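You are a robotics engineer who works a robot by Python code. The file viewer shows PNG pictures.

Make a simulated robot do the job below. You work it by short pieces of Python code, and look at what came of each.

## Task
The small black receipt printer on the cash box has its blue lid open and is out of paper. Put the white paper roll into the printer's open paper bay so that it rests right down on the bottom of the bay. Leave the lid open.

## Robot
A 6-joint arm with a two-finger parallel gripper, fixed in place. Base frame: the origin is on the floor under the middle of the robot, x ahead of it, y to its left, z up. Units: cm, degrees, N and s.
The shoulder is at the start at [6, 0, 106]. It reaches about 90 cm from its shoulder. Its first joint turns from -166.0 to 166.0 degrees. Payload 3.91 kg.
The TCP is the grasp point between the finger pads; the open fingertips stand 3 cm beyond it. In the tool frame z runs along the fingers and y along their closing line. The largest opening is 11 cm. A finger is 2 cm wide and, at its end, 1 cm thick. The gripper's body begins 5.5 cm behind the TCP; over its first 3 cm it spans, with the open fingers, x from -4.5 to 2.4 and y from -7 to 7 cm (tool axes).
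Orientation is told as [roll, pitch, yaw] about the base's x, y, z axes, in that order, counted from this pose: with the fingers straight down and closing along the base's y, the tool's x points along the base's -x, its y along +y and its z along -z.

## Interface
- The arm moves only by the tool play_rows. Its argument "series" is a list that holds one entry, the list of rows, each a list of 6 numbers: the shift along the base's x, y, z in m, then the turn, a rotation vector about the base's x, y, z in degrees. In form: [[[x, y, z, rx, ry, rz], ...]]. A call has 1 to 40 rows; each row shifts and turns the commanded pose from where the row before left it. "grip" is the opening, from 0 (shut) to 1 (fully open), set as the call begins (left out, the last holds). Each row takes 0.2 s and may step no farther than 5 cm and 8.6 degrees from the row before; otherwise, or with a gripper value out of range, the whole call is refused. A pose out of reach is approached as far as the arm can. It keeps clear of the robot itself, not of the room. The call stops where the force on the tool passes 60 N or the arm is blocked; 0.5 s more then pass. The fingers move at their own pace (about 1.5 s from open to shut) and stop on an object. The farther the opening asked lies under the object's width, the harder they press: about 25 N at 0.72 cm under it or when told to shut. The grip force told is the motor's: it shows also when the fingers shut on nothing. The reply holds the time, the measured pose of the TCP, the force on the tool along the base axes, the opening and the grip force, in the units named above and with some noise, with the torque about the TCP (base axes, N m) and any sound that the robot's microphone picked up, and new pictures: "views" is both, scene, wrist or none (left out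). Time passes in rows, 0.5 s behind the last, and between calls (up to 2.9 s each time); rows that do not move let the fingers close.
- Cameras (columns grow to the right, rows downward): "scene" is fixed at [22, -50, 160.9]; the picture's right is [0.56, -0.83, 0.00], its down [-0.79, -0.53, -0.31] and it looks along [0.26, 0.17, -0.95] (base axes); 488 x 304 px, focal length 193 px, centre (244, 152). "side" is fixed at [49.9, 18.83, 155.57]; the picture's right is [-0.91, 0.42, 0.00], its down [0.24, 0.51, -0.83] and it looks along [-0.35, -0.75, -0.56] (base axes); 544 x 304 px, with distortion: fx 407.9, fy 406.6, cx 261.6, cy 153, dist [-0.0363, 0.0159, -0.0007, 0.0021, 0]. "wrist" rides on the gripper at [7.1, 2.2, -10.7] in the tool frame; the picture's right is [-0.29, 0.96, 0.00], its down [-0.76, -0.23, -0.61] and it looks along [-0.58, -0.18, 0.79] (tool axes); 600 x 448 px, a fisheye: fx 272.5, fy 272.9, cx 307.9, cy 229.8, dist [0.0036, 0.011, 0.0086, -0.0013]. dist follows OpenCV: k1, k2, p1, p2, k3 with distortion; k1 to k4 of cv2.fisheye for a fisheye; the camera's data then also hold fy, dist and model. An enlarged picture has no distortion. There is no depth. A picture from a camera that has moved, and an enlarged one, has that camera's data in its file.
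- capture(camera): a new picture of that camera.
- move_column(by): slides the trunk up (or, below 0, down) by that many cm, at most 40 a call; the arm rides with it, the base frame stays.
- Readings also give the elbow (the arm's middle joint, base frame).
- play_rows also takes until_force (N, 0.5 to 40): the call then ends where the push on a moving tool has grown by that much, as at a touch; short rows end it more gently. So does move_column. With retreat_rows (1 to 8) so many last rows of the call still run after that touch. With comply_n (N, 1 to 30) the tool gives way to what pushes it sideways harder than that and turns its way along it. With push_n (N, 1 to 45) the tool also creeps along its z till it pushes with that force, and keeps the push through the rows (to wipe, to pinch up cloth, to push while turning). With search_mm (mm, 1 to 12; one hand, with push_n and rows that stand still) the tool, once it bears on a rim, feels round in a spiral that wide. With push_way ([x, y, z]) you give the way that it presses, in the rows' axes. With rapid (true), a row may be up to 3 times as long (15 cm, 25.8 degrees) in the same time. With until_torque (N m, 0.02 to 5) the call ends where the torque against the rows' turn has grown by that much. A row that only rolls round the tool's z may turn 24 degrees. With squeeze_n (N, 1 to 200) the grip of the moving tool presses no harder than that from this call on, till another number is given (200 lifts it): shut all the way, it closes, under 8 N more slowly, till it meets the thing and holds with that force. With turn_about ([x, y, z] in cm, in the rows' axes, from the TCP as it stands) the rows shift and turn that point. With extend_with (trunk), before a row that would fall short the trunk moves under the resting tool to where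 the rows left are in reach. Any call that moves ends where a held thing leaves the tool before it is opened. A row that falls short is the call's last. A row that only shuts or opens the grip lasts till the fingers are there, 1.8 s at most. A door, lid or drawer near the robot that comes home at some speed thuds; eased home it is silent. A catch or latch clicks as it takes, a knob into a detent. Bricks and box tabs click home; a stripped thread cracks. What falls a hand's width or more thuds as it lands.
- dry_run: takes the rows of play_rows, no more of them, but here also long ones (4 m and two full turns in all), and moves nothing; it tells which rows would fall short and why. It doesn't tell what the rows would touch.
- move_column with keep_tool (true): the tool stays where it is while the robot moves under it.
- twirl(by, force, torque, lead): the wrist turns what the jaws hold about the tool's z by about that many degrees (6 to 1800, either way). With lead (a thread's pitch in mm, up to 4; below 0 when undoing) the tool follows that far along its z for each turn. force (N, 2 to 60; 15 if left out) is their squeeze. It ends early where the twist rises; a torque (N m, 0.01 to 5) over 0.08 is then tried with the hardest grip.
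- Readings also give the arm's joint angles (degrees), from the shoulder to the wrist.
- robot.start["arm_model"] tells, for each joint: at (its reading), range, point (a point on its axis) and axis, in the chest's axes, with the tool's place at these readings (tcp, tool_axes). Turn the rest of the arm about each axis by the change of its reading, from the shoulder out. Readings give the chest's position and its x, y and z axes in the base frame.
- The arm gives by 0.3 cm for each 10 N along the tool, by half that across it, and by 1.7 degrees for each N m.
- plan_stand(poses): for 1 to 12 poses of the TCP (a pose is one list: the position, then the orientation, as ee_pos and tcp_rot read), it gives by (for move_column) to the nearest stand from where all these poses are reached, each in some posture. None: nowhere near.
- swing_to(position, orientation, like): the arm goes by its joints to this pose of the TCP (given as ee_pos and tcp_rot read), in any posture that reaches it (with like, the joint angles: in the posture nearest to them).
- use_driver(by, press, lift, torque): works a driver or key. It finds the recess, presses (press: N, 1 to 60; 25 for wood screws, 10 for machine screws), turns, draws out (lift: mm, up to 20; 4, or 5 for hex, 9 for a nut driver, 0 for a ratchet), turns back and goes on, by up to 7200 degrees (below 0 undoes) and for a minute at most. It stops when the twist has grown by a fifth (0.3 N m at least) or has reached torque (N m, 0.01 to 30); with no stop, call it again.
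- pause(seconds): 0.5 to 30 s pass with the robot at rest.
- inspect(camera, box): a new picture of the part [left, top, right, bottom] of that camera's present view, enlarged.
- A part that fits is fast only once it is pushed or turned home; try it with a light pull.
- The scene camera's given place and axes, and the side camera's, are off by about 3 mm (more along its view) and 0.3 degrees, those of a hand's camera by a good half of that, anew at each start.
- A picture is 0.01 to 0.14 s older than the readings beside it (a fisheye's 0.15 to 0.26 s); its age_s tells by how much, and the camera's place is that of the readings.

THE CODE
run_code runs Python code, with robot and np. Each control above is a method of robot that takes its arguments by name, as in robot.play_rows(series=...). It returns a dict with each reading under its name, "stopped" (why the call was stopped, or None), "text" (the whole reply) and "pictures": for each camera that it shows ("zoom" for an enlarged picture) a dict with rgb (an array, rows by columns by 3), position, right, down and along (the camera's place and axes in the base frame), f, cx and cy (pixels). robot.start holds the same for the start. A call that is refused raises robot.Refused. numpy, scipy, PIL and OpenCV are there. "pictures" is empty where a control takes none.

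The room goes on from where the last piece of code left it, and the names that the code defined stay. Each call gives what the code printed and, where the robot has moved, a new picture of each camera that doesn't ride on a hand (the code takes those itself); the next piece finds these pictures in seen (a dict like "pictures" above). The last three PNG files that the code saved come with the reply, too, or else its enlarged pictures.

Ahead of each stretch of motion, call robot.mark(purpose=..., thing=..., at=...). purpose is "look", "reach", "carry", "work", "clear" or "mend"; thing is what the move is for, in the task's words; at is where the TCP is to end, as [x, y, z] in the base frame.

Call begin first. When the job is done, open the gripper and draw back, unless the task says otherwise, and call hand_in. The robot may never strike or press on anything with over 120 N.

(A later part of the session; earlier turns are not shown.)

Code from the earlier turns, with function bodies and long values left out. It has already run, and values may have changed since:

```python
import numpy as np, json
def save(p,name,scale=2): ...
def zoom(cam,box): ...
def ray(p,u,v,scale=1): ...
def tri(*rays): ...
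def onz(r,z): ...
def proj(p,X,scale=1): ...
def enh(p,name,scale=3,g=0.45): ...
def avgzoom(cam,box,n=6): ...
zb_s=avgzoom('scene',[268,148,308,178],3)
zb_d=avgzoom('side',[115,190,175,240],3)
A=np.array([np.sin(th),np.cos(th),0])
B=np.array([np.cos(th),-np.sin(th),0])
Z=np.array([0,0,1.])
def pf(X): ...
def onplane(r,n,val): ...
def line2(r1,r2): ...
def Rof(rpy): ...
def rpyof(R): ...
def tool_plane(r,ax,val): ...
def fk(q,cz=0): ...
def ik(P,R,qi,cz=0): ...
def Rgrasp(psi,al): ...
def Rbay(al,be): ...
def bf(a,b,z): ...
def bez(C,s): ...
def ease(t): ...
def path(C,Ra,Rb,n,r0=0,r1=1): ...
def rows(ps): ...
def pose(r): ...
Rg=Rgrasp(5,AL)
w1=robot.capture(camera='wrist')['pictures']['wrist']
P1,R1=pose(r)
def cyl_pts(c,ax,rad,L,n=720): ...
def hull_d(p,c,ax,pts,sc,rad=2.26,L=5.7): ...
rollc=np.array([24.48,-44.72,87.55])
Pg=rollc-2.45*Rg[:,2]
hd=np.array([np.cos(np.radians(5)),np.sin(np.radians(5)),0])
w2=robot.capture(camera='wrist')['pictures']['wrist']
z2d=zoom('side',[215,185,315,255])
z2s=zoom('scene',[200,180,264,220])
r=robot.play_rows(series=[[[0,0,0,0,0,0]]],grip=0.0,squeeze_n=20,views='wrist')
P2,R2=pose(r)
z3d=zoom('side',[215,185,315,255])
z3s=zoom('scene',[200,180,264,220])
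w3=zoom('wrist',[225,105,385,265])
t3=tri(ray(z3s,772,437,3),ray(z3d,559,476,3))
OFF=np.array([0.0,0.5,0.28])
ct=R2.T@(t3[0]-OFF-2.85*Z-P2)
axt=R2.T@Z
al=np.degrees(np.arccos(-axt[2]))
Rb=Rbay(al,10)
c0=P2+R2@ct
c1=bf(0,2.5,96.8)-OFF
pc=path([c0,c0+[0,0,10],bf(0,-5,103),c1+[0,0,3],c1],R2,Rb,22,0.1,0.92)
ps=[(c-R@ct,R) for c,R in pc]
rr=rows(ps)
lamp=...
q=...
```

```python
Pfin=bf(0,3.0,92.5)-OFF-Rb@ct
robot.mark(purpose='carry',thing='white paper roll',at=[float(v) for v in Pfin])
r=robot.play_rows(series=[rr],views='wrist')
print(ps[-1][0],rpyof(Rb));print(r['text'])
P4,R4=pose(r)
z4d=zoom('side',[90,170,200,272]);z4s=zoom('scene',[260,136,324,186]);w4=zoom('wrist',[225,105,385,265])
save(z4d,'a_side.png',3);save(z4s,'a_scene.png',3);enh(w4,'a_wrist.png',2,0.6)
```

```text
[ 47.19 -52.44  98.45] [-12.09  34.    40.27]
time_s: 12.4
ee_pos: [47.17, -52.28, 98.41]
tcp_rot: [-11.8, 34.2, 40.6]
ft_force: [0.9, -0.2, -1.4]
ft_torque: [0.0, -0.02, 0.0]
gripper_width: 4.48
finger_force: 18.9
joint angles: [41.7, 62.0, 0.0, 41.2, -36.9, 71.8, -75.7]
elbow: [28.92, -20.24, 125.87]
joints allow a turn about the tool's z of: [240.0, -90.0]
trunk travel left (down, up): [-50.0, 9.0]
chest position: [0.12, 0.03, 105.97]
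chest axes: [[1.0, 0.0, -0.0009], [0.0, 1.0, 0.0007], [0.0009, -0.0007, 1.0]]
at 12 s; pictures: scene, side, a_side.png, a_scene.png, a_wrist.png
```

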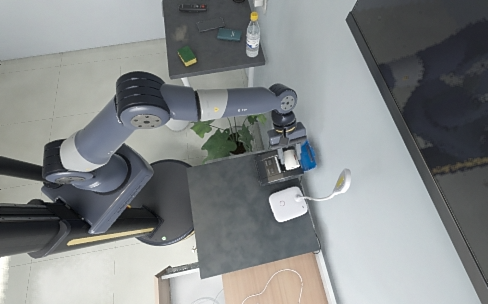

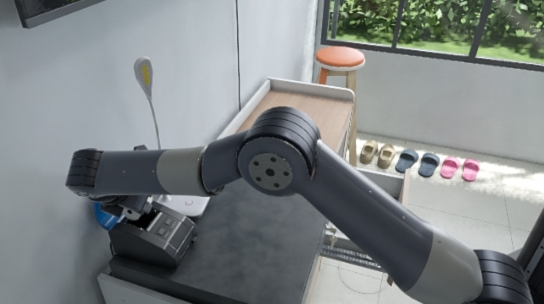

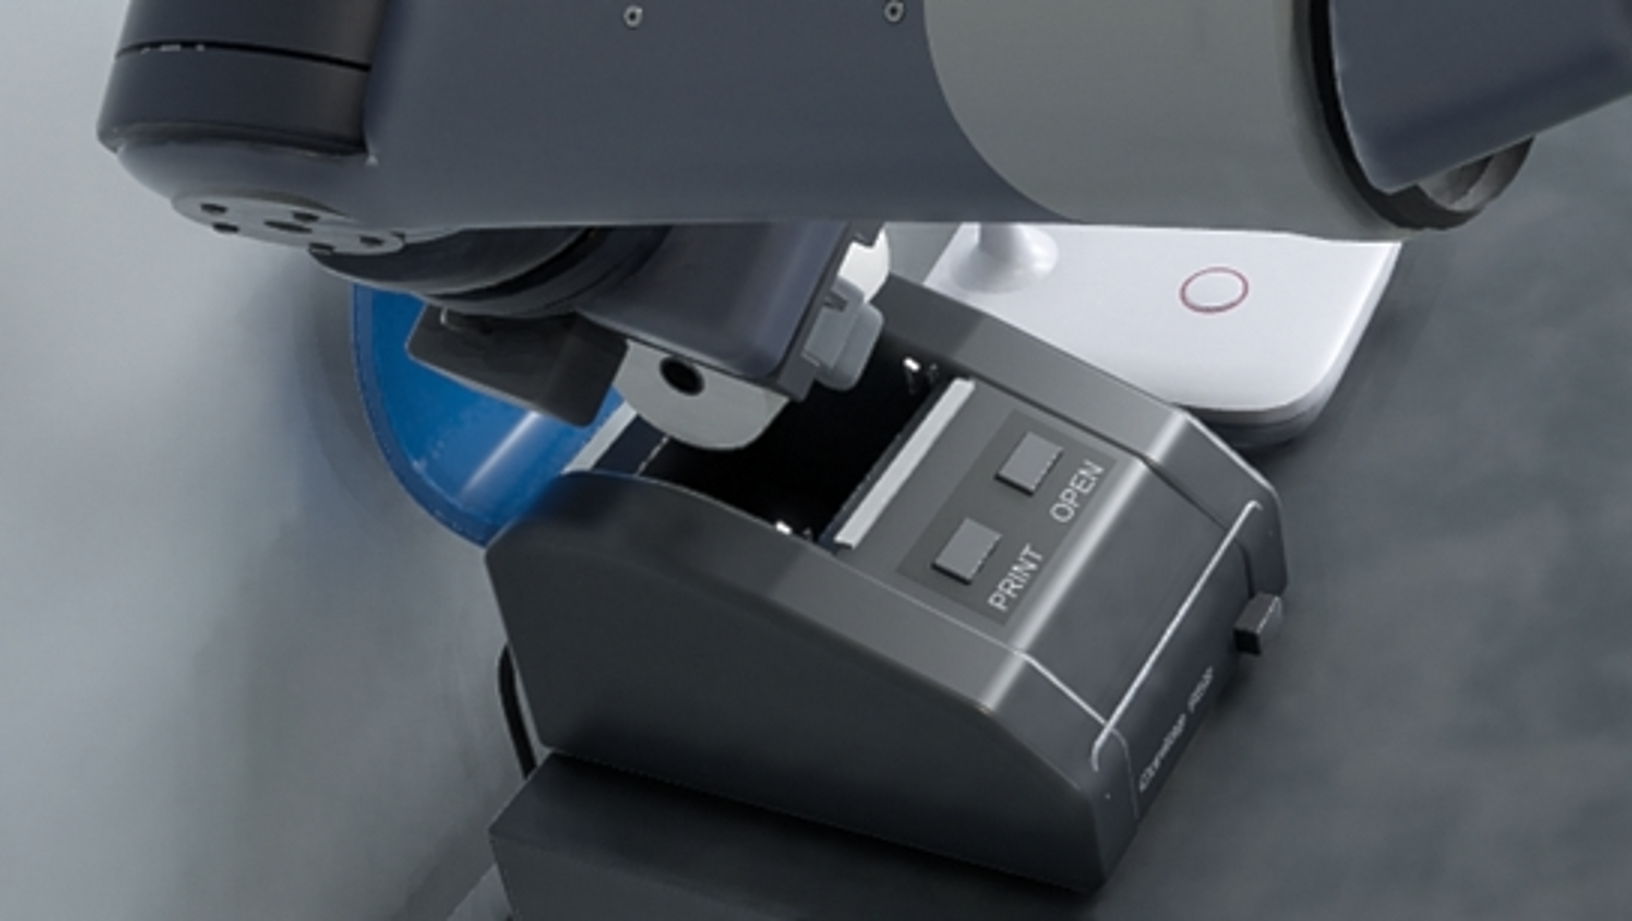

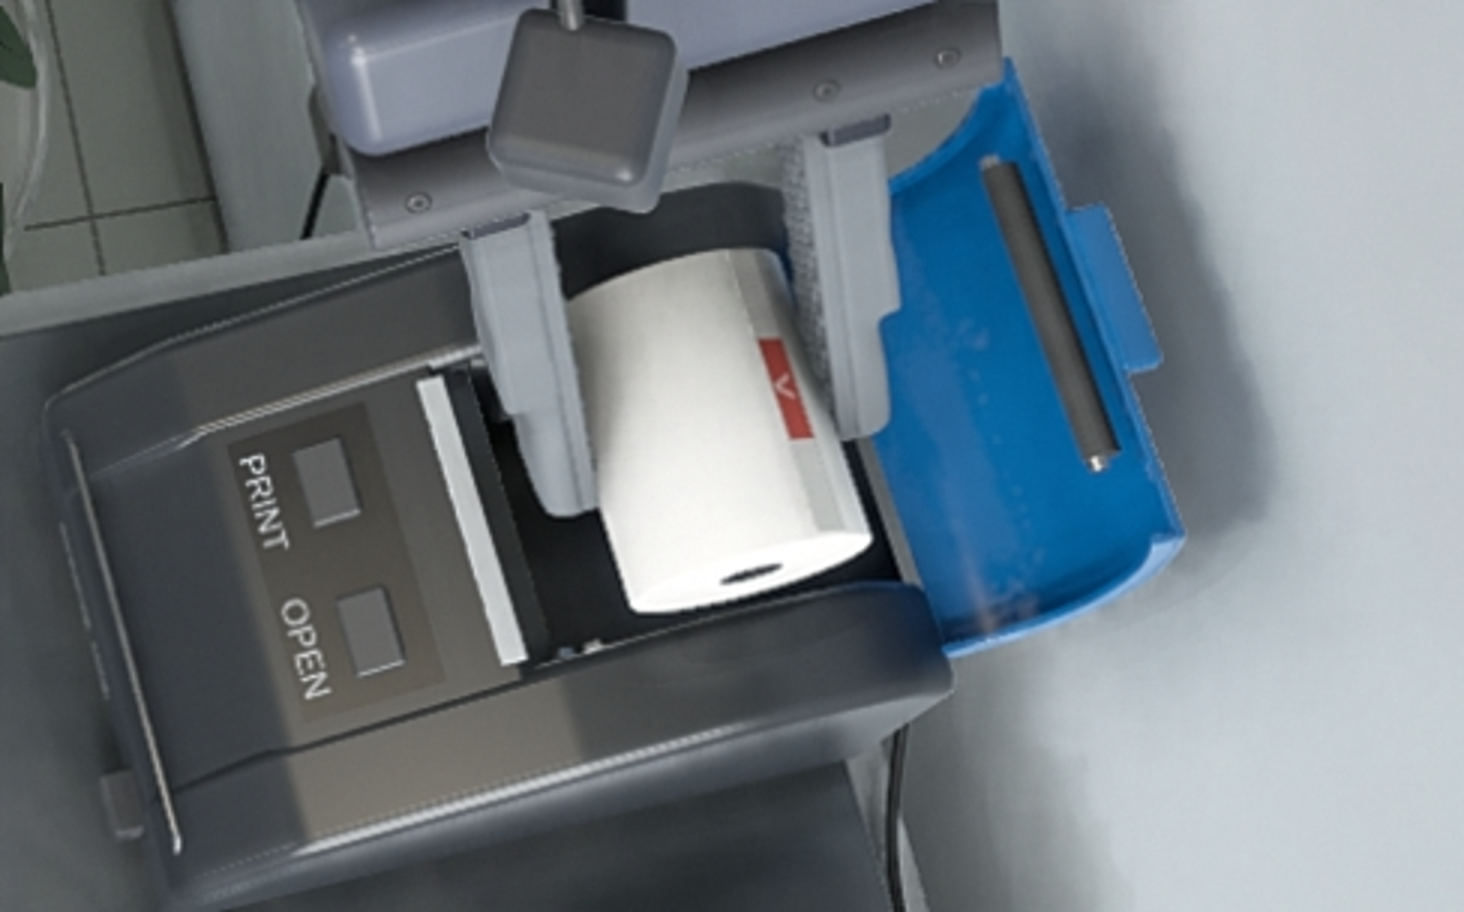

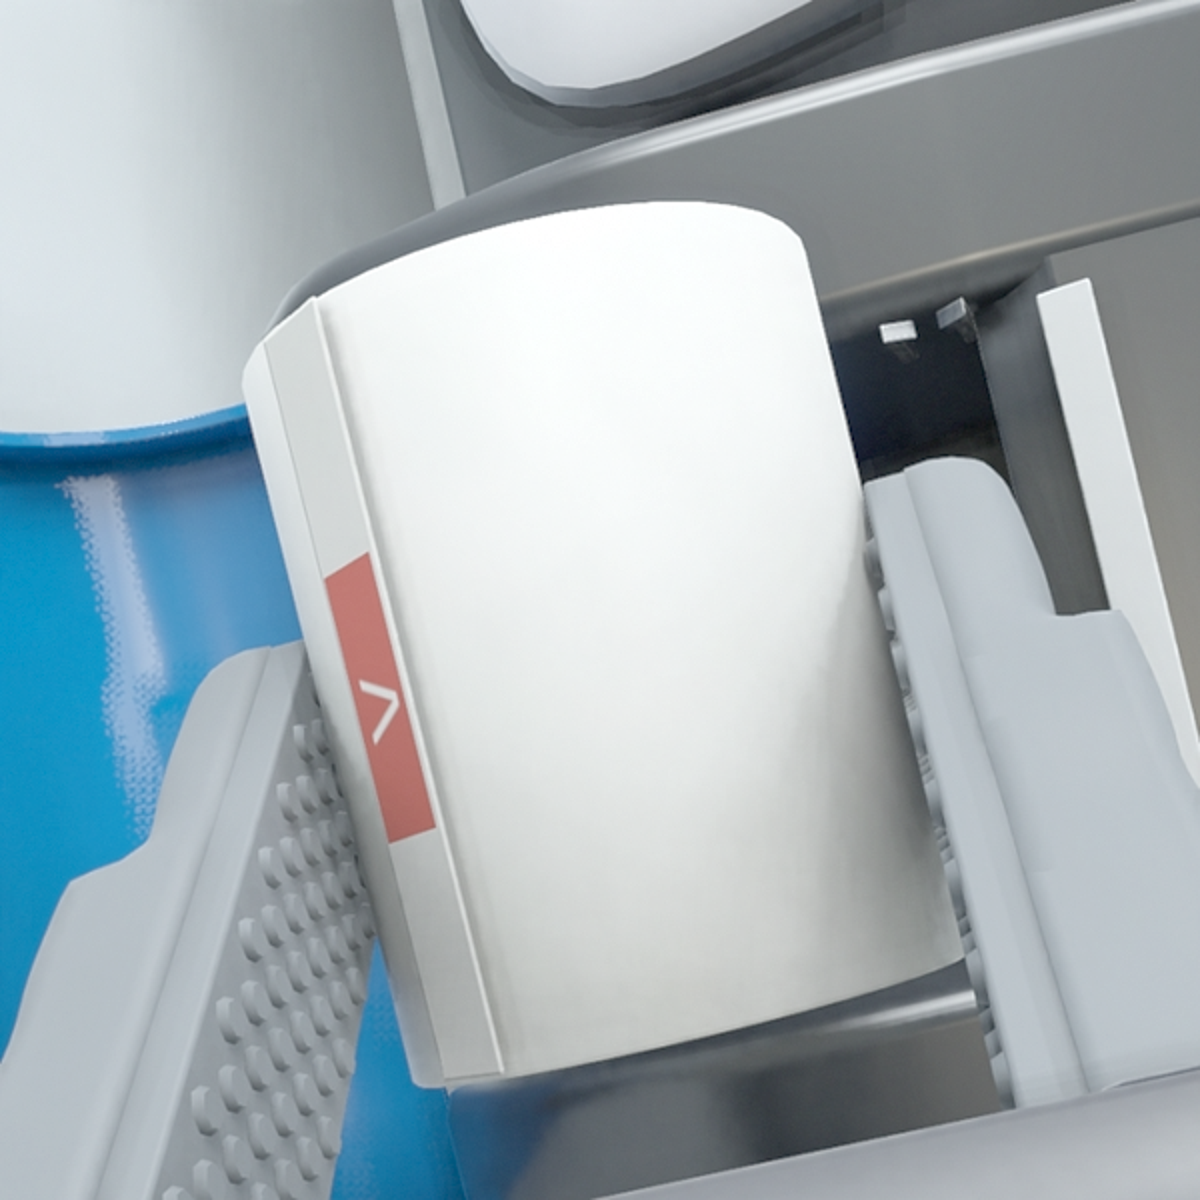

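```python
ax=R4@axt;print('axis',ax@A,np.degrees(ax@B),np.degrees(ax@Z))
o1,d1=ray(z4s,751,574,3);o2,d2=ray(z4d,682,376,3)
for L in (5.7,5.8):
    X,e=tri((o1+ax*L/2,d1),(o2-ax*L/2,d2));print(L,pf(X),e)
print('kin',pf(P4+R4@ct+OFF))
sp=[(567,302),(640,268),(700,253),(750,249),(780,257),(850,455),(872,537),(840,563),(760,594),(680,612),(640,612),(628,598),(605,530)]
dp=[(616,385),(640,416),(680,440),(722,450),(760,435),(778,414),(889,265),(880,290)]
def res(x):
    a_=A+B*x[3]+Z*x[4];a_/=np.linalg.norm(a_);c=bf(*x[:3])
    return np.r_[hull_d(z4s,c,a_,sp,3,x[5],x[6]),hull_d(z4d,c,a_,dp,3,x[5],x[6]),2*(proj(z4s,c-a_*x[6]/2,3)[0]-[751,574]),2*(proj(z4d,c+a_*x[6]/2,3)[0]-[682,376])]
def fit(res,x0,steps):
    x=np.array(x0,float)
    for _ in range(12):
        f=res(x);J=np.stack([(res(x+np.eye(len(x))[i]*steps[i])-res(x-np.eye(len(x))[i]*steps[i]))/(2*steps[i]) for i in range(len(x))],1)
        x=x-np.linalg.lstsq(J,f,rcond=None)[0]
    return x,res(x)
x,f=fit(res,[0,2.5,96.8,0,0,2.25,5.7],[.01,.01,.01,.002,.002,.01,.01]);print(x,np.degrees(x[3:5]),f)
# wrist camera: printer features relative to the held roll
for nm,q_,zz in (('pin O',(898,333),92.78),('cutter O rear',(1038,296),92.70),('cutter O front',(1089,279),92.74),('rim front',(975,340),92.4),('rim front2',(1008,465),92.4),('rim front w',(1060,612),92.4)):
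    print(nm,pf(onz(ray(w4,*q_,2),zz-OFF[2])+OFF))
wp=[(242,380),(300,630),(400,1040),(430,1087),(560,1068),(760,1022),(955,962),(855,470),(805,245),(760,212),(660,202),(520,218),(380,265)]
x2,f2=fit(lambda x:hull_d(w4,bf(*x[:3])-OFF,ax,wp,2,x[3],5.7),[0,2.5,96.8,2.25],[.01]*4);print('wrist roll',x2,f2)
wf=robot.capture(camera='wrist')['pictures']['wrist'];enh(wf,'a_wrist.png',3,0.6)
w4b=zoom('wrist',[325,115,405,195]);enh(w4b,'a_w2.png',2,0.5)
```

```text
axis 0.9999874933911731 -0.22432019010062426 -0.17830728694674355
5.7 [-0.21  2.24 96.77] [0.07, 0.07]
5.8 [-0.18  2.19 96.85] [0.05, 0.05]
kin [ 0.1   2.38 96.76]
[-0.24  2.28 96.69  0.02 -0.01  2.29  5.65] [ 1.25 -0.43] [-0.44 -0.7  -0.09  1.35  3.24 -3.21  0.41  2.57 -0.46 -2.22 -1.51 -0.85
 -3.99  0.8  -2.2  -0.67 -0.    0.33  0.19  5.76  2.59  1.04 -0.66  1.51
  1.11]
pin O [-3.11  0.18 92.78]
cutter O rear [-3.03 -1.15 92.7 ]
cutter O front [-3.02 -1.64 92.74]
rim front [-2.9  -0.47 92.4 ]
rim front2 [-1.65 -0.5  92.4 ]
rim front w [-0.14 -0.66 92.4 ]
wrist roll [-0.24  2.55 96.74  2.31] [ 3.87 -0.22 -3.4   1.17  0.54 -0.26 -1.45  1.82 -2.59  2.25  1.12 -2.94
 -0.75]
at 12 s; pictures: a_wrist.png, a_w2.png
```

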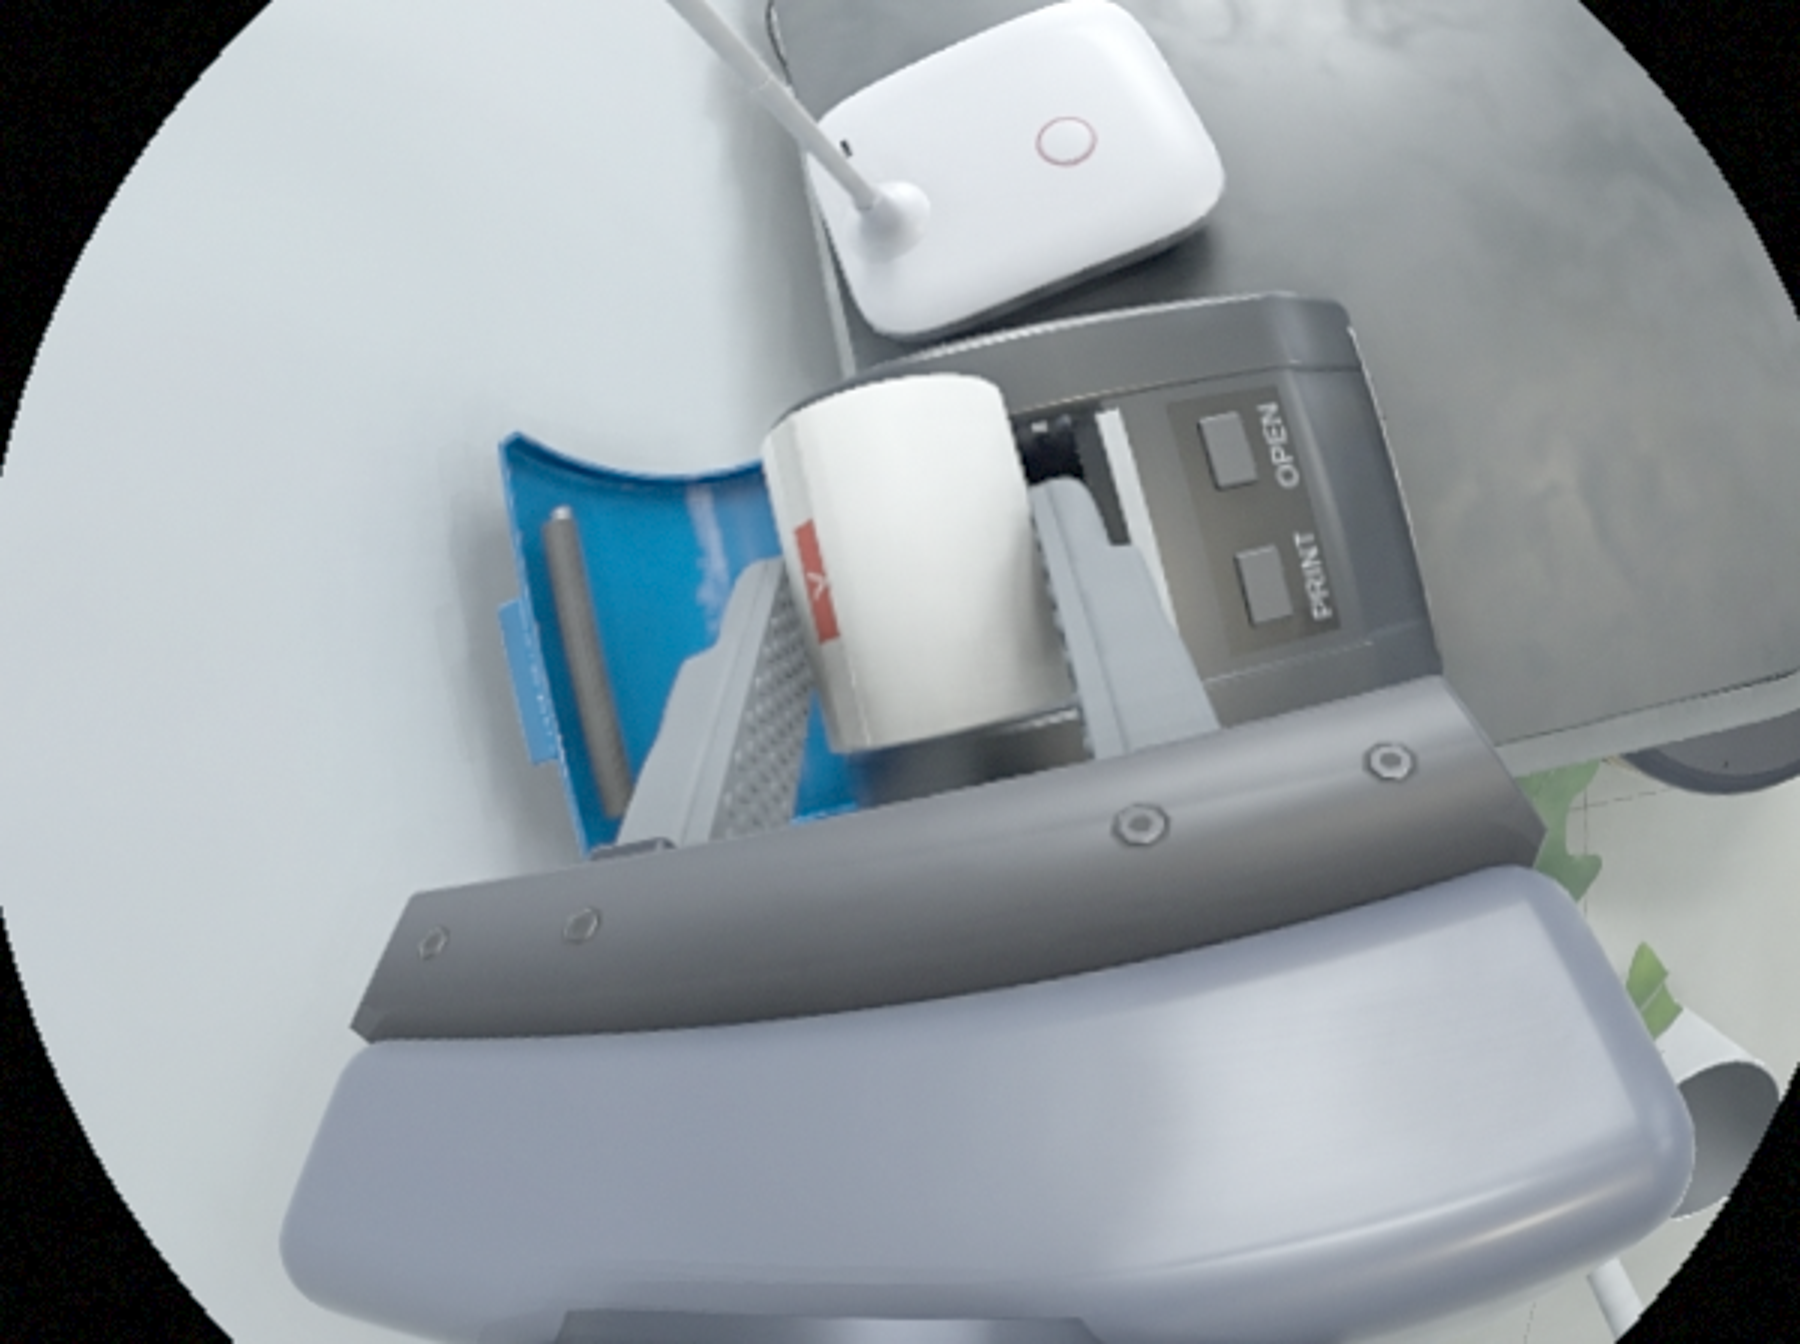

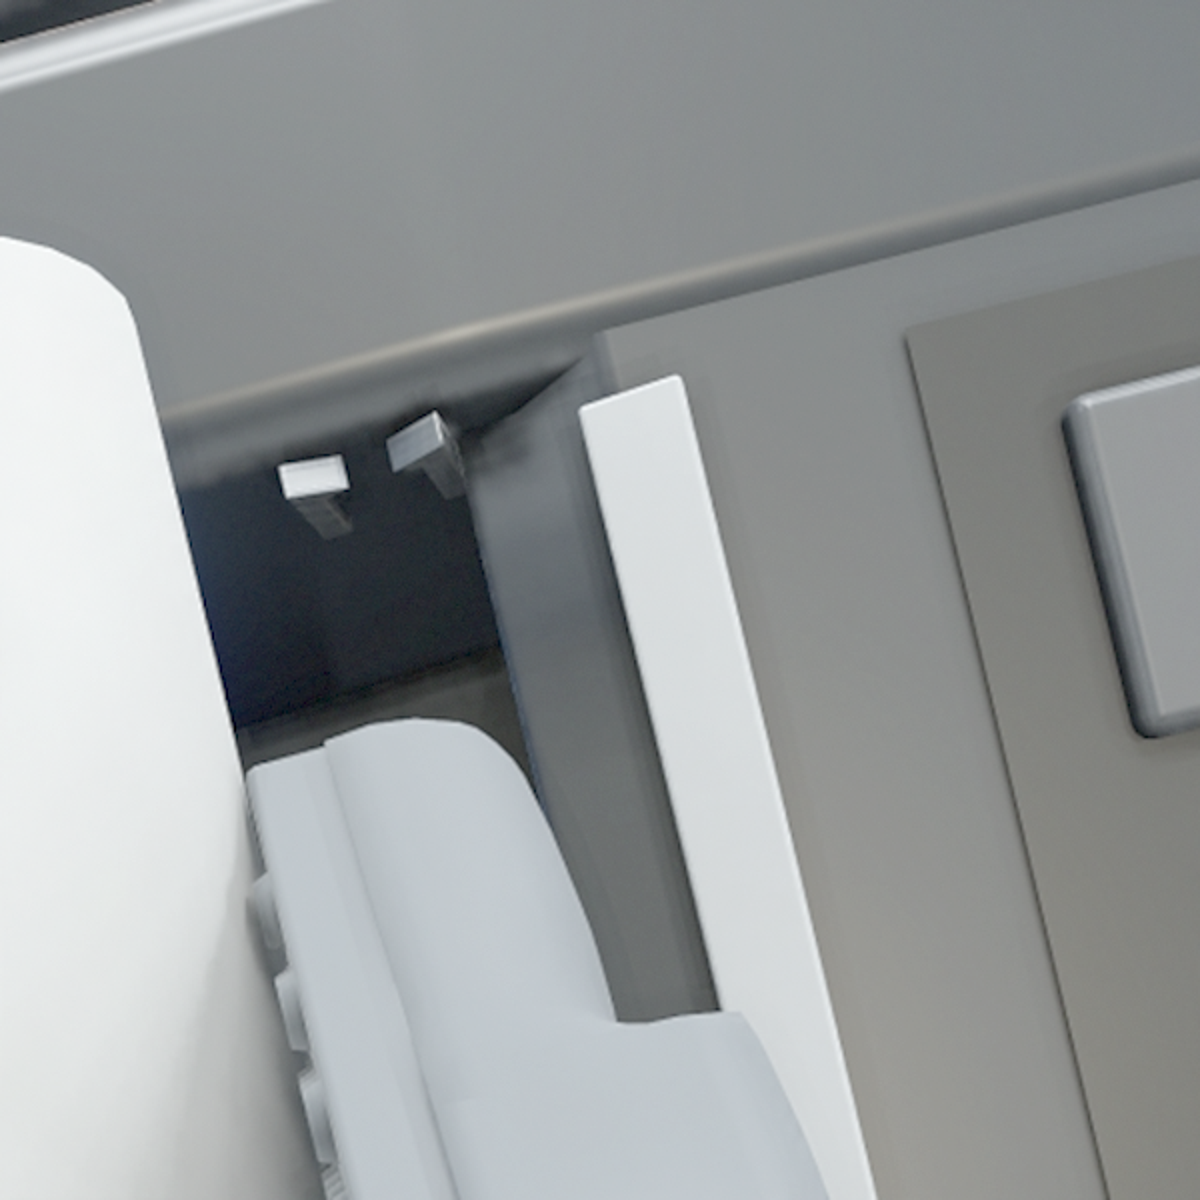

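```python
d=lambda a,b,z:a*A+b*B+z*Z
way=[d(0,0,0),d(0.12,0.15,-0.25),d(0.2,0.38,-0.65),d(0.2,0.58,-1.1),d(0.2,0.7,-1.6),d(0.2,0.73,-2.1),d(0.2,0.73,-2.6),d(0.2,0.73,-3.1),d(0.2,0.73,-3.55),d(0.2,0.73,-3.95),d(0.2,0.73,-4.27),d(0.2,0.73,-4.5)]
rr=rows([(P4+w,R4) for w in way])
robot.mark(purpose='carry',thing='white paper roll',at=[float(v) for v in P4+way[-1]])
r=robot.play_rows(series=[rr],until_force=5,views='wrist')
print(P4+way[-1]);print(r['text'])
P5,R5=pose(r);print('moved',(P5-P4)@A,(P5-P4)@B,(P5-P4)@Z)
z5d=zoom('side',[90,170,200,272]);z5s=zoom('scene',[260,136,324,186]);w5=zoom('wrist',[235,100,415,280])
save(z5d,'a_side.png',3);save(z5s,'a_scene.png',3);enh(w5,'a_wrist.png',2,0.6)
```

```text
11 rows, max step 0.5141984052872974 0.0
[ 47.84 -52.63  93.91]
time_s: 15.0
ee_pos: [47.87, -52.79, 94.01]
tcp_rot: [-11.7, 34.1, 40.8]
ft_force: [-0.1, 0.1, -0.6]
ft_torque: [0.02, -0.02, 0.0]
gripper_width: 4.48
finger_force: 19.4
joint angles: [41.6, 66.6, 0.0, 40.1, -37.7, 69.2, -73.3]
elbow: [30.12, -21.58, 123.04]
joints allow a turn about the tool's z of: [240.0, -100.0]
trunk travel left (down, up): [-50.0, 9.0]
chest position: [0.13, 0.02, 105.97]
chest axes: [[1.0, 0.0, -0.001], [0.0, 1.0, 0.0008], [0.001, -0.0008, 1.0]]
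moved 0.10290772988967775 0.8599476723202087 -4.3999999999999915
at 15 s; pictures: scene, side, a_side.png, a_scene.png, a_wrist.png
```

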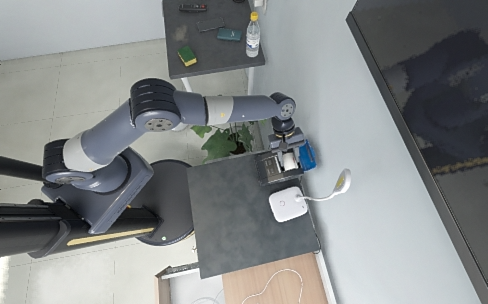

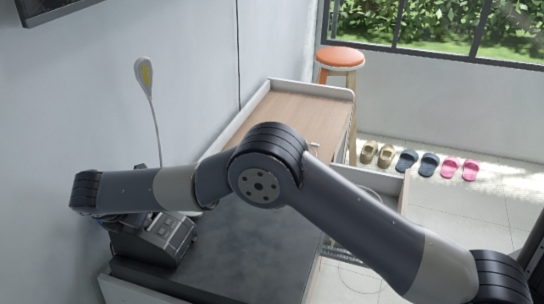

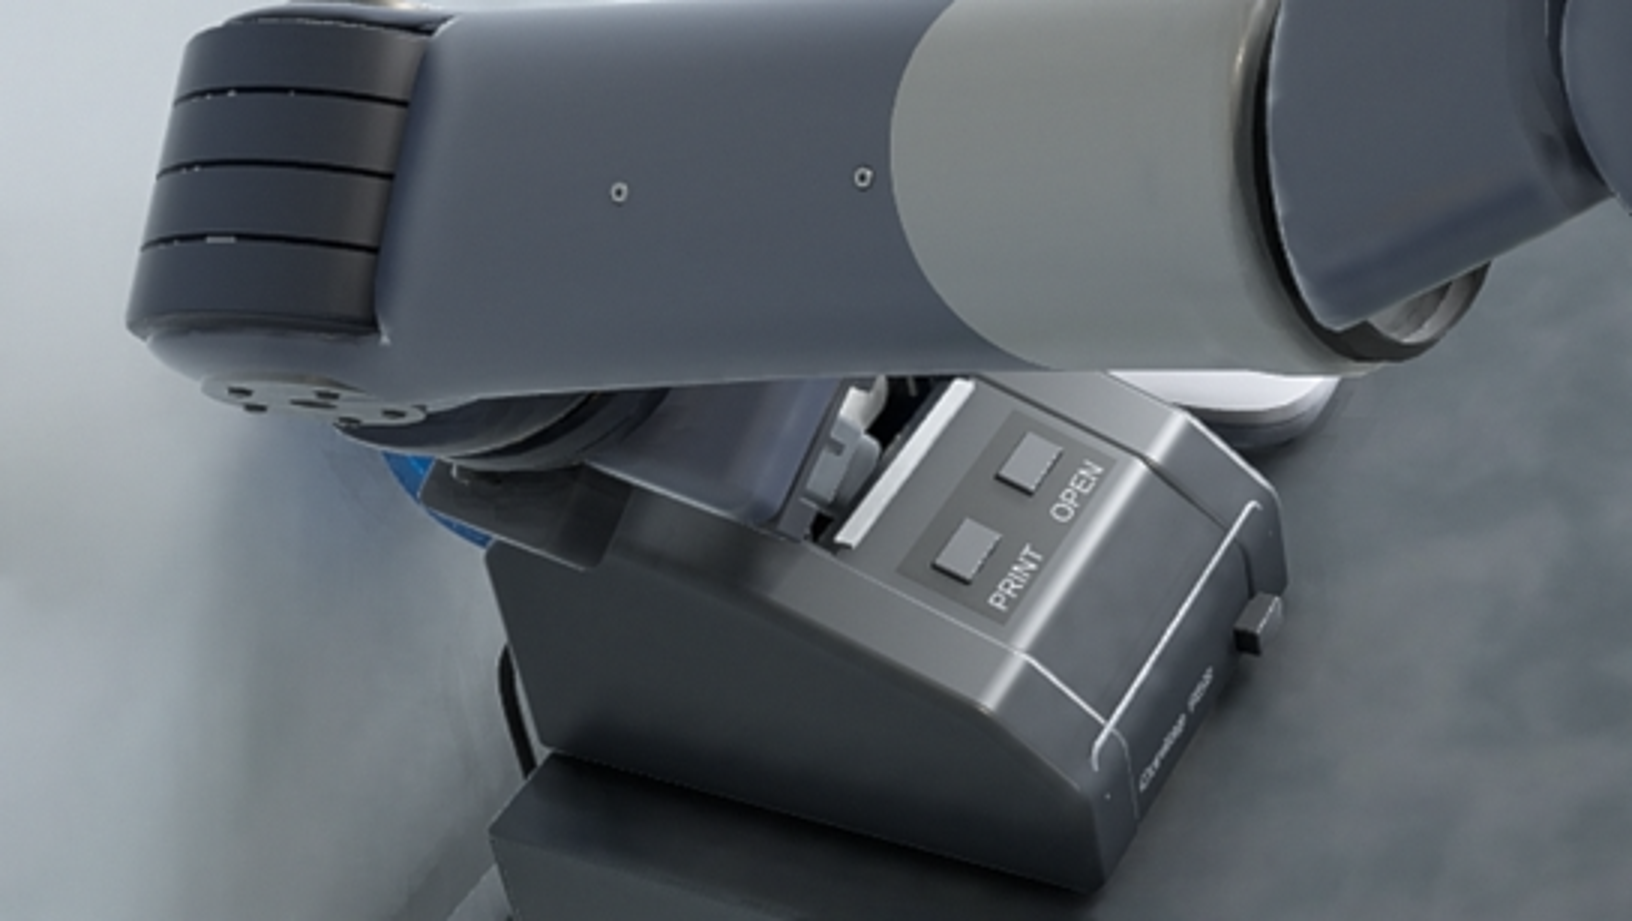

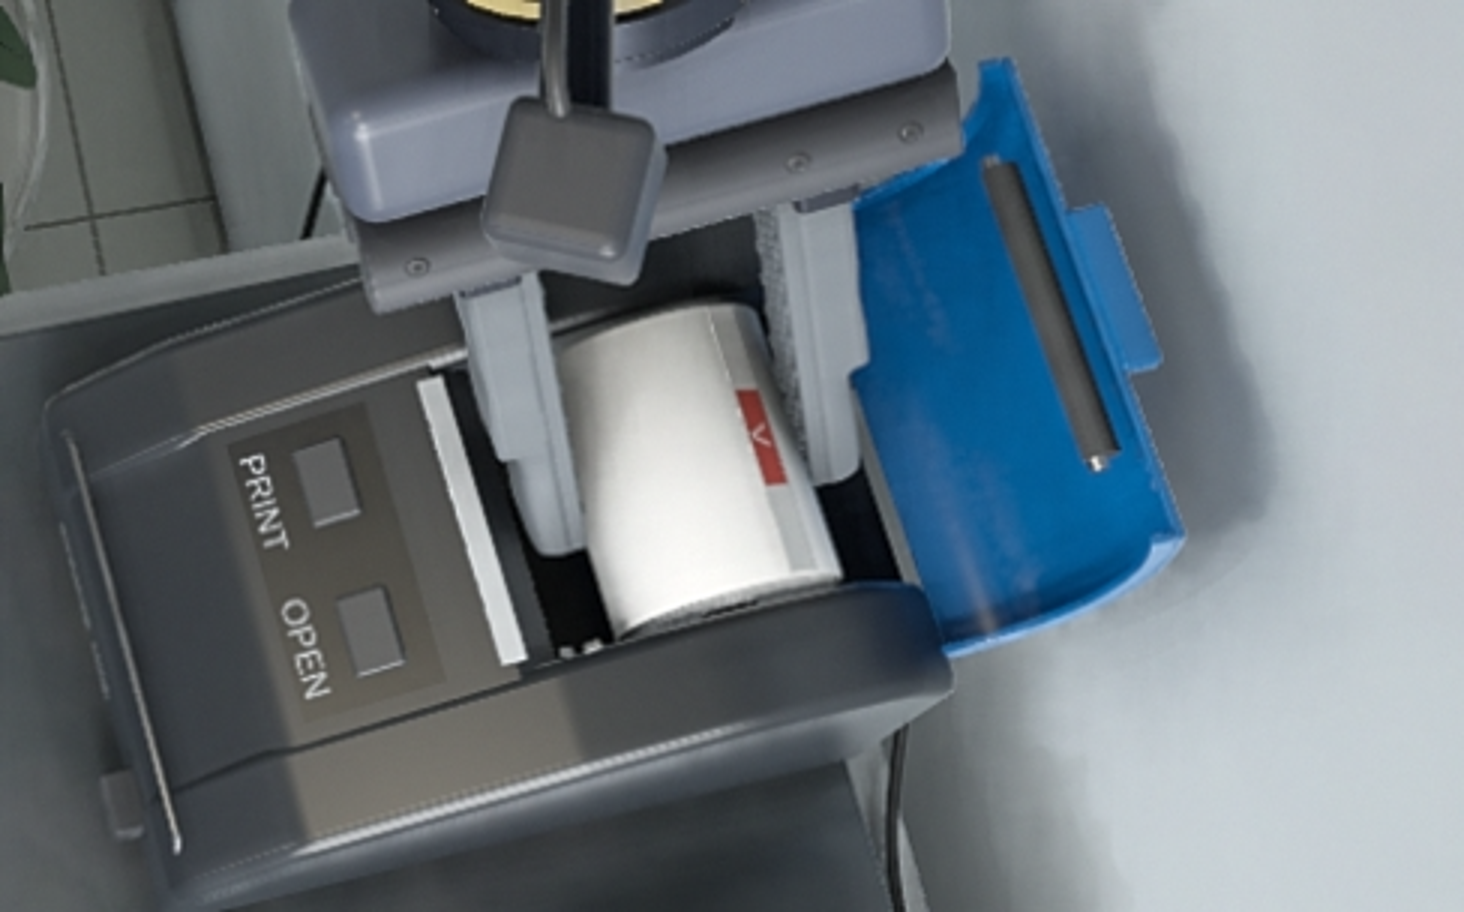

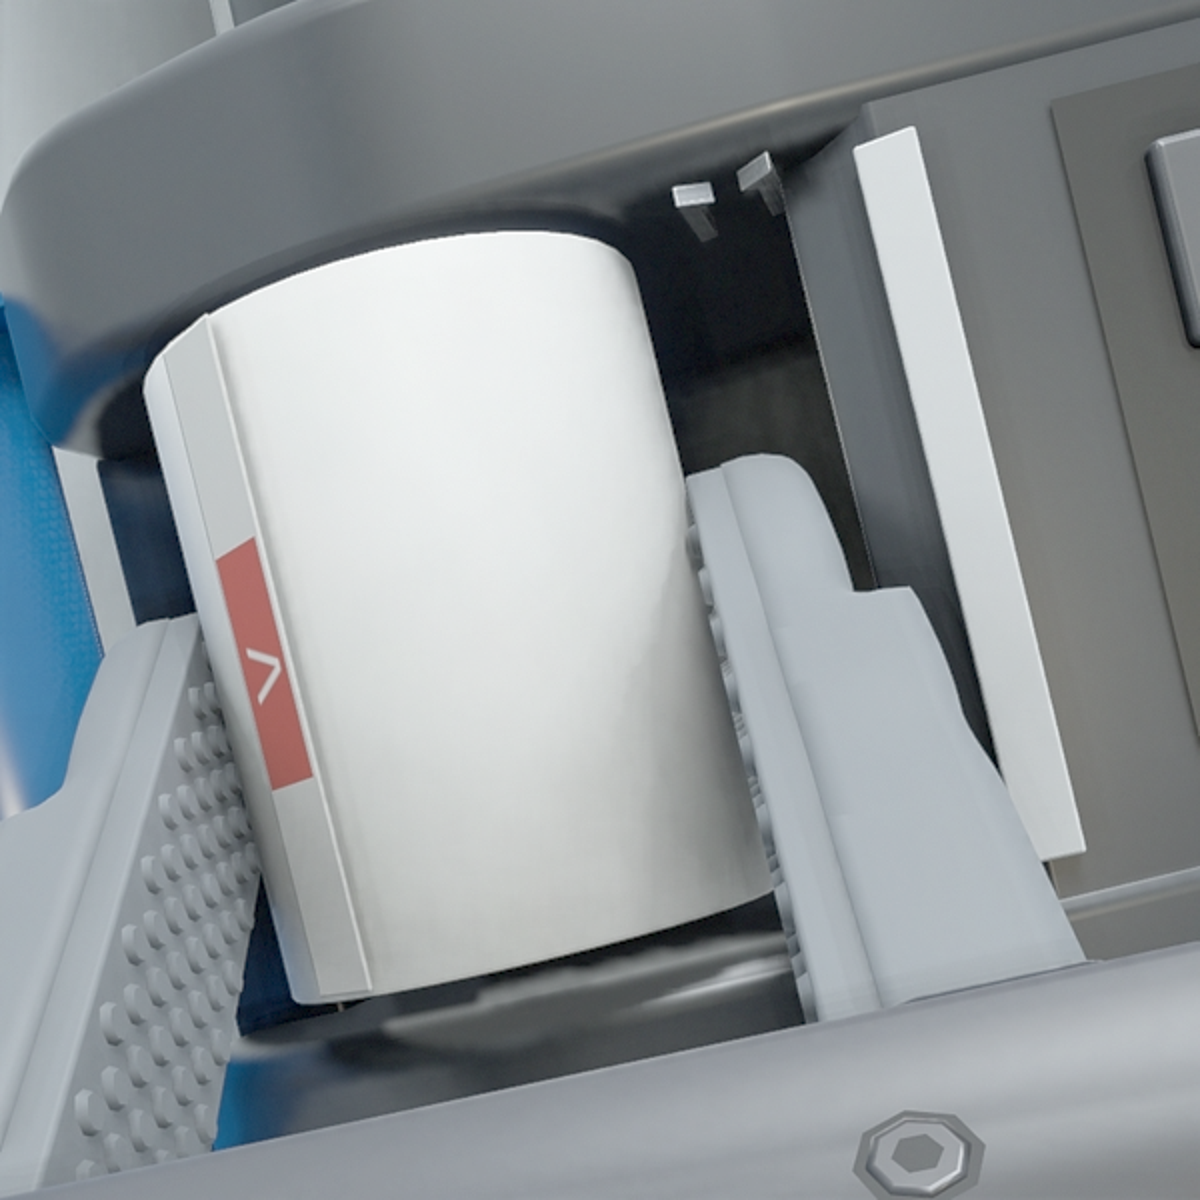

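```python
robot.mark(purpose='clear',thing='white paper roll',at=[float(v) for v in P5])
r=robot.play_rows(series=[[[0,0,0,0,0,0]]],grip=0.452,views='wrist')
print(r['text'])
P6,R6=pose(r)
z6s=zoom('scene',[260,136,324,186]);w6=zoom('wrist',[235,100,415,280])
save(z6s,'a_scene.png',3);enh(w6,'a_wrist.png',2,0.6)
```

```text
time_s: 15.5
ee_pos: [47.92, -52.76, 94.01]
tcp_rot: [-11.6, 34.1, 40.8]
ft_force: [-0.3, 0.5, -0.1]
mean force: [-0.05, -0.01, -0.39]
ft_torque: [0.01, -0.02, -0.01]
gripper_width: 4.95
finger_force: 0.0
joint angles: [41.5, 66.6, 0.0, 40.0, -37.7, 69.3, -73.4]
elbow: [30.12, -21.58, 123.04]
joints allow a turn about the tool's z of: [240.0, -100.0]
trunk travel left (down, up): [-50.0, 9.0]
chest position: [0.13, 0.03, 105.98]
chest axes: [[1.0, 0.0, -0.0009], [0.0, 1.0, 0.0007], [0.0009, -0.0007, 1.0]]
at 16 s; pictures: scene, side, a_scene.png, a_wrist.png
```

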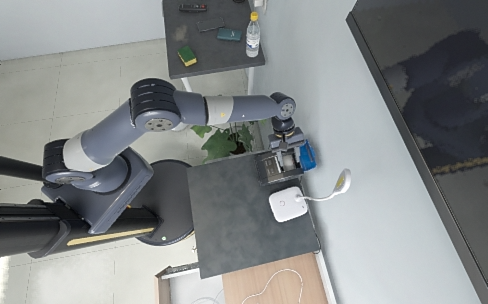

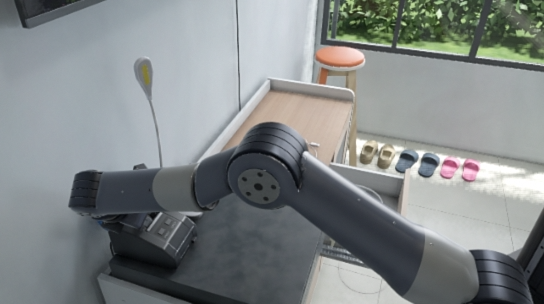

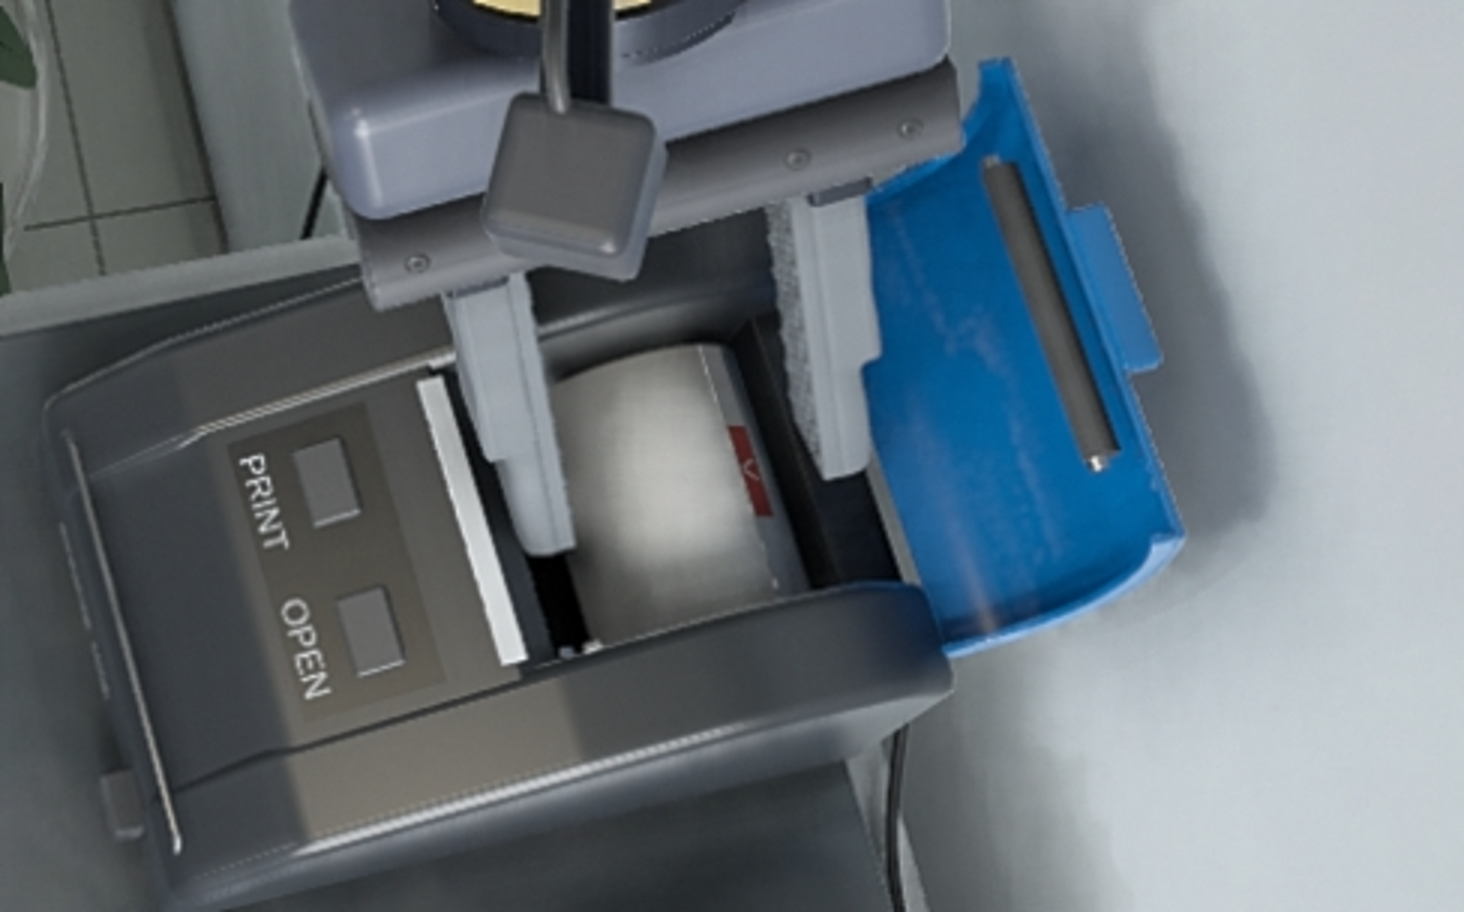

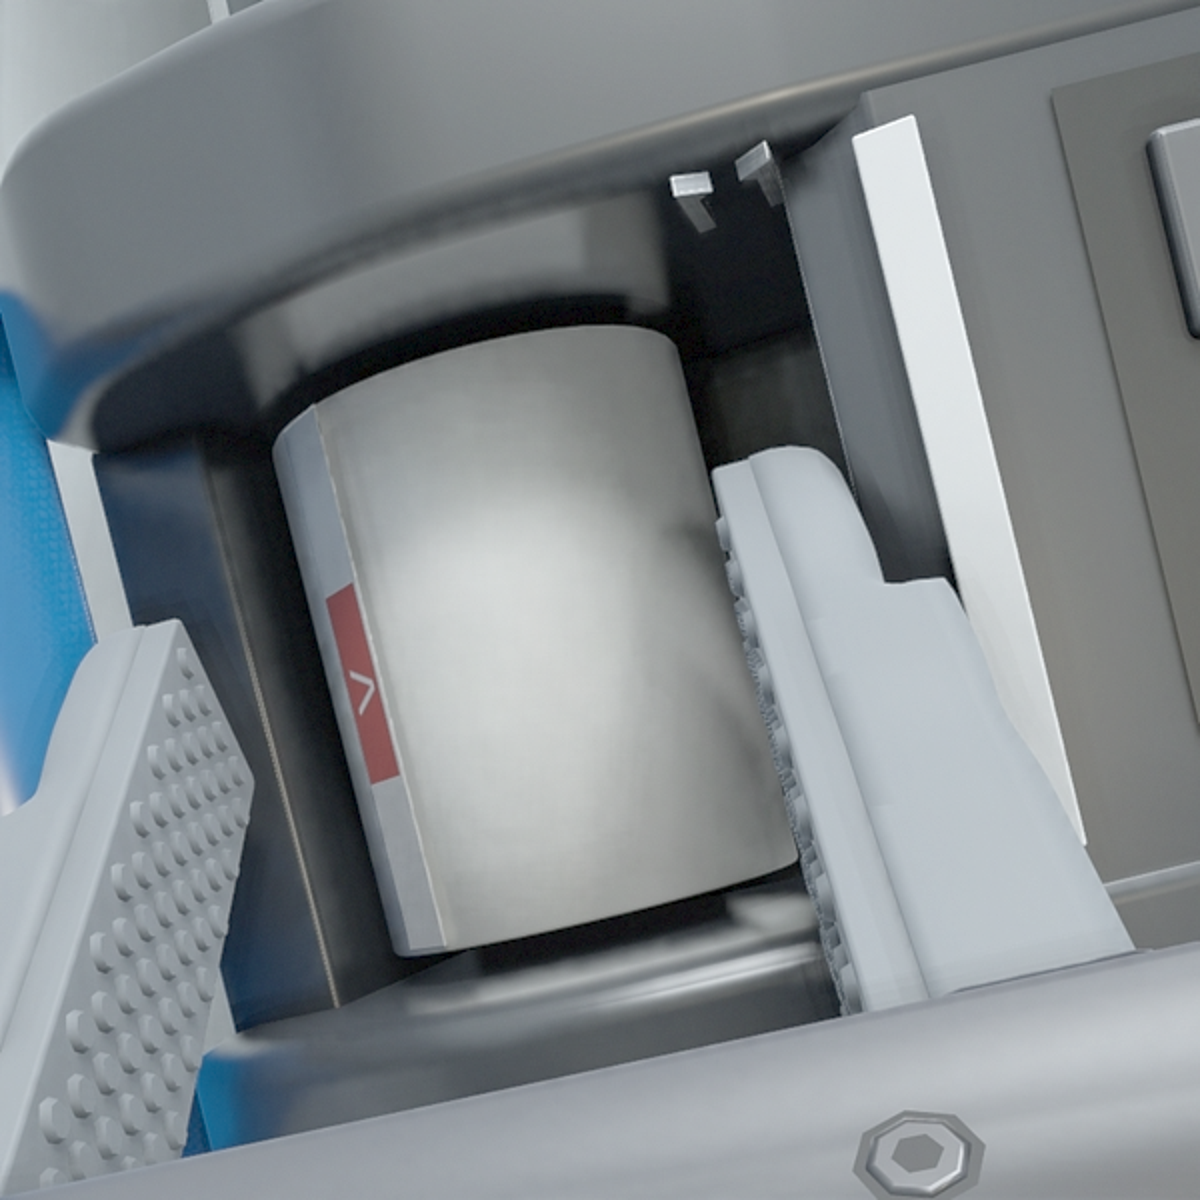

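```python
wp6=[(273,452),(330,690),(392,930),(412,957),(560,924),(700,889),(795,860),(705,440),(678,348),(640,327),(580,325),(480,342),(380,373)]
x6,f6=fit(lambda x:hull_d(w6,bf(*x[:3])-OFF,(A+B*x[3]+Z*x[4])/np.linalg.norm(A+B*x[3]+Z*x[4]),wp6,2,2.3,5.7),[0,3,89.7,0,0],[.01,.01,.01,.002,.002]);print(x6,np.degrees(x6[3:]),f6)
# floor line at the lamp-side wall, from two wrist heights and from the fixed cameras
print('floor (wrist)',pf(onplane((ray(w6,760,343,2)[0]+OFF,ray(w6,760,343,2)[1]),A,-3.1)),pf(onplane((ray(w4b,380,685,2)[0]+OFF,ray(w4b,380,685,2)[1]),A,-3.1)))
print('floor (side)',pf(onplane(ray(zb_d,780,628,3),A,-3.1)),'scene',pf(onplane(ray(zb_s,640,298,3),A,3.1)))
o,dd=ray(w6,364,690,2);print('label',pf(tri((o+OFF,dd),ray(z6s,750,470,3))[0]))
o,dd=ray(w5,265,672,2);print('label before',pf(tri((o+OFF,dd),ray(z5s,761,436,3))[0]))
```

```text
[-0.01  3.58 89.22 -0.01  0.02] [-0.6   1.02] [-1.2  -2.53  0.04 -1.24  1.03  1.    1.68 -4.34 -0.07  0.9   0.44  1.2
  0.24]
floor (wrist) [-3.1   0.66 86.99] [-3.1   0.79 87.27]
floor (side) [-3.1   4.39 87.17] scene [ 3.1   3.26 87.11]
label [ 0.01  4.68 91.31]
label before [-0.04  4.05 94.7 ]
at 16 s; pictures: none, as the robot has not moved
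```

```python
C=[P6,P6+d(0.3,-0.9,7),P6+d(2,-4,13),P6+d(3,-13,16)]
ps=path(C,R6,R6,12)
print([pf(p[0]+OFF).round(1).tolist() for p in ps])
rr=rows(ps)
robot.mark(purpose='clear',thing='white paper roll',at=[float(v) for v in C[-1]])
r=robot.play_rows(series=[rr[:7]])
print(r['stopped'],r['ee_pos'],r['ft_force'])
if r['stopped'] is None:
    r=robot.play_rows(series=[rr[7:]],grip=1.0)
print(r['text'])
z7s=zoom('scene',[252,138,322,188]);z7d=zoom('side',[90,170,200,272]);w7=robot.capture(camera='wrist')['pictures']['wrist']
enh(z7s,'a_scene.png',3,0.7);enh(z7d,'a_side.png',3,0.7);save(w7,'a_wrist.png',2)
```

```text
[[1.7, 2.9, 94.3], [1.7, 2.8, 95.0], [1.8, 2.6, 96.2], [2.0, 2.2, 97.8], [2.2, 1.6, 99.7], [2.5, 0.7, 101.8], [2.9, -0.5, 103.8], [3.3, -2.1, 105.6], [3.8, -4.0, 107.2], [4.1, -5.9, 108.5], [4.4, -7.8, 109.4], [4.6, -9.2, 110.0], [4.7, -10.1, 110.3]]
12 rows, max step 2.4882241592487717 0.0
None [45.34, -47.85, 105.37] [-0.1, -0.4, 0.3]
time_s: 18.9
ee_pos: [40.24, -41.89, 109.92]
tcp_rot: [-12.0, 34.2, 40.1]
ft_force: [-0.2, 0.7, -0.3]
ft_torque: [-0.01, 0.0, -0.05]
gripper_width: 10.97
finger_force: 0.1
joint angles: [37.9, 35.7, 0.0, 67.8, -37.2, 73.9, -72.0]
elbow: [20.76, -11.68, 137.34]
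joints allow a turn about the tool's z of: [240.0, -100.0]
trunk travel left (down, up): [-50.0, 9.0]
chest position: [0.1, 0.06, 105.97]
chest axes: [[1.0, 0.0, -0.0006], [0.0, 1.0, 0.0003], [0.0006, -0.0003, 1.0]]
at 19 s; pictures: scene, side, a_scene.png, a_side.png, a_wrist.png
```

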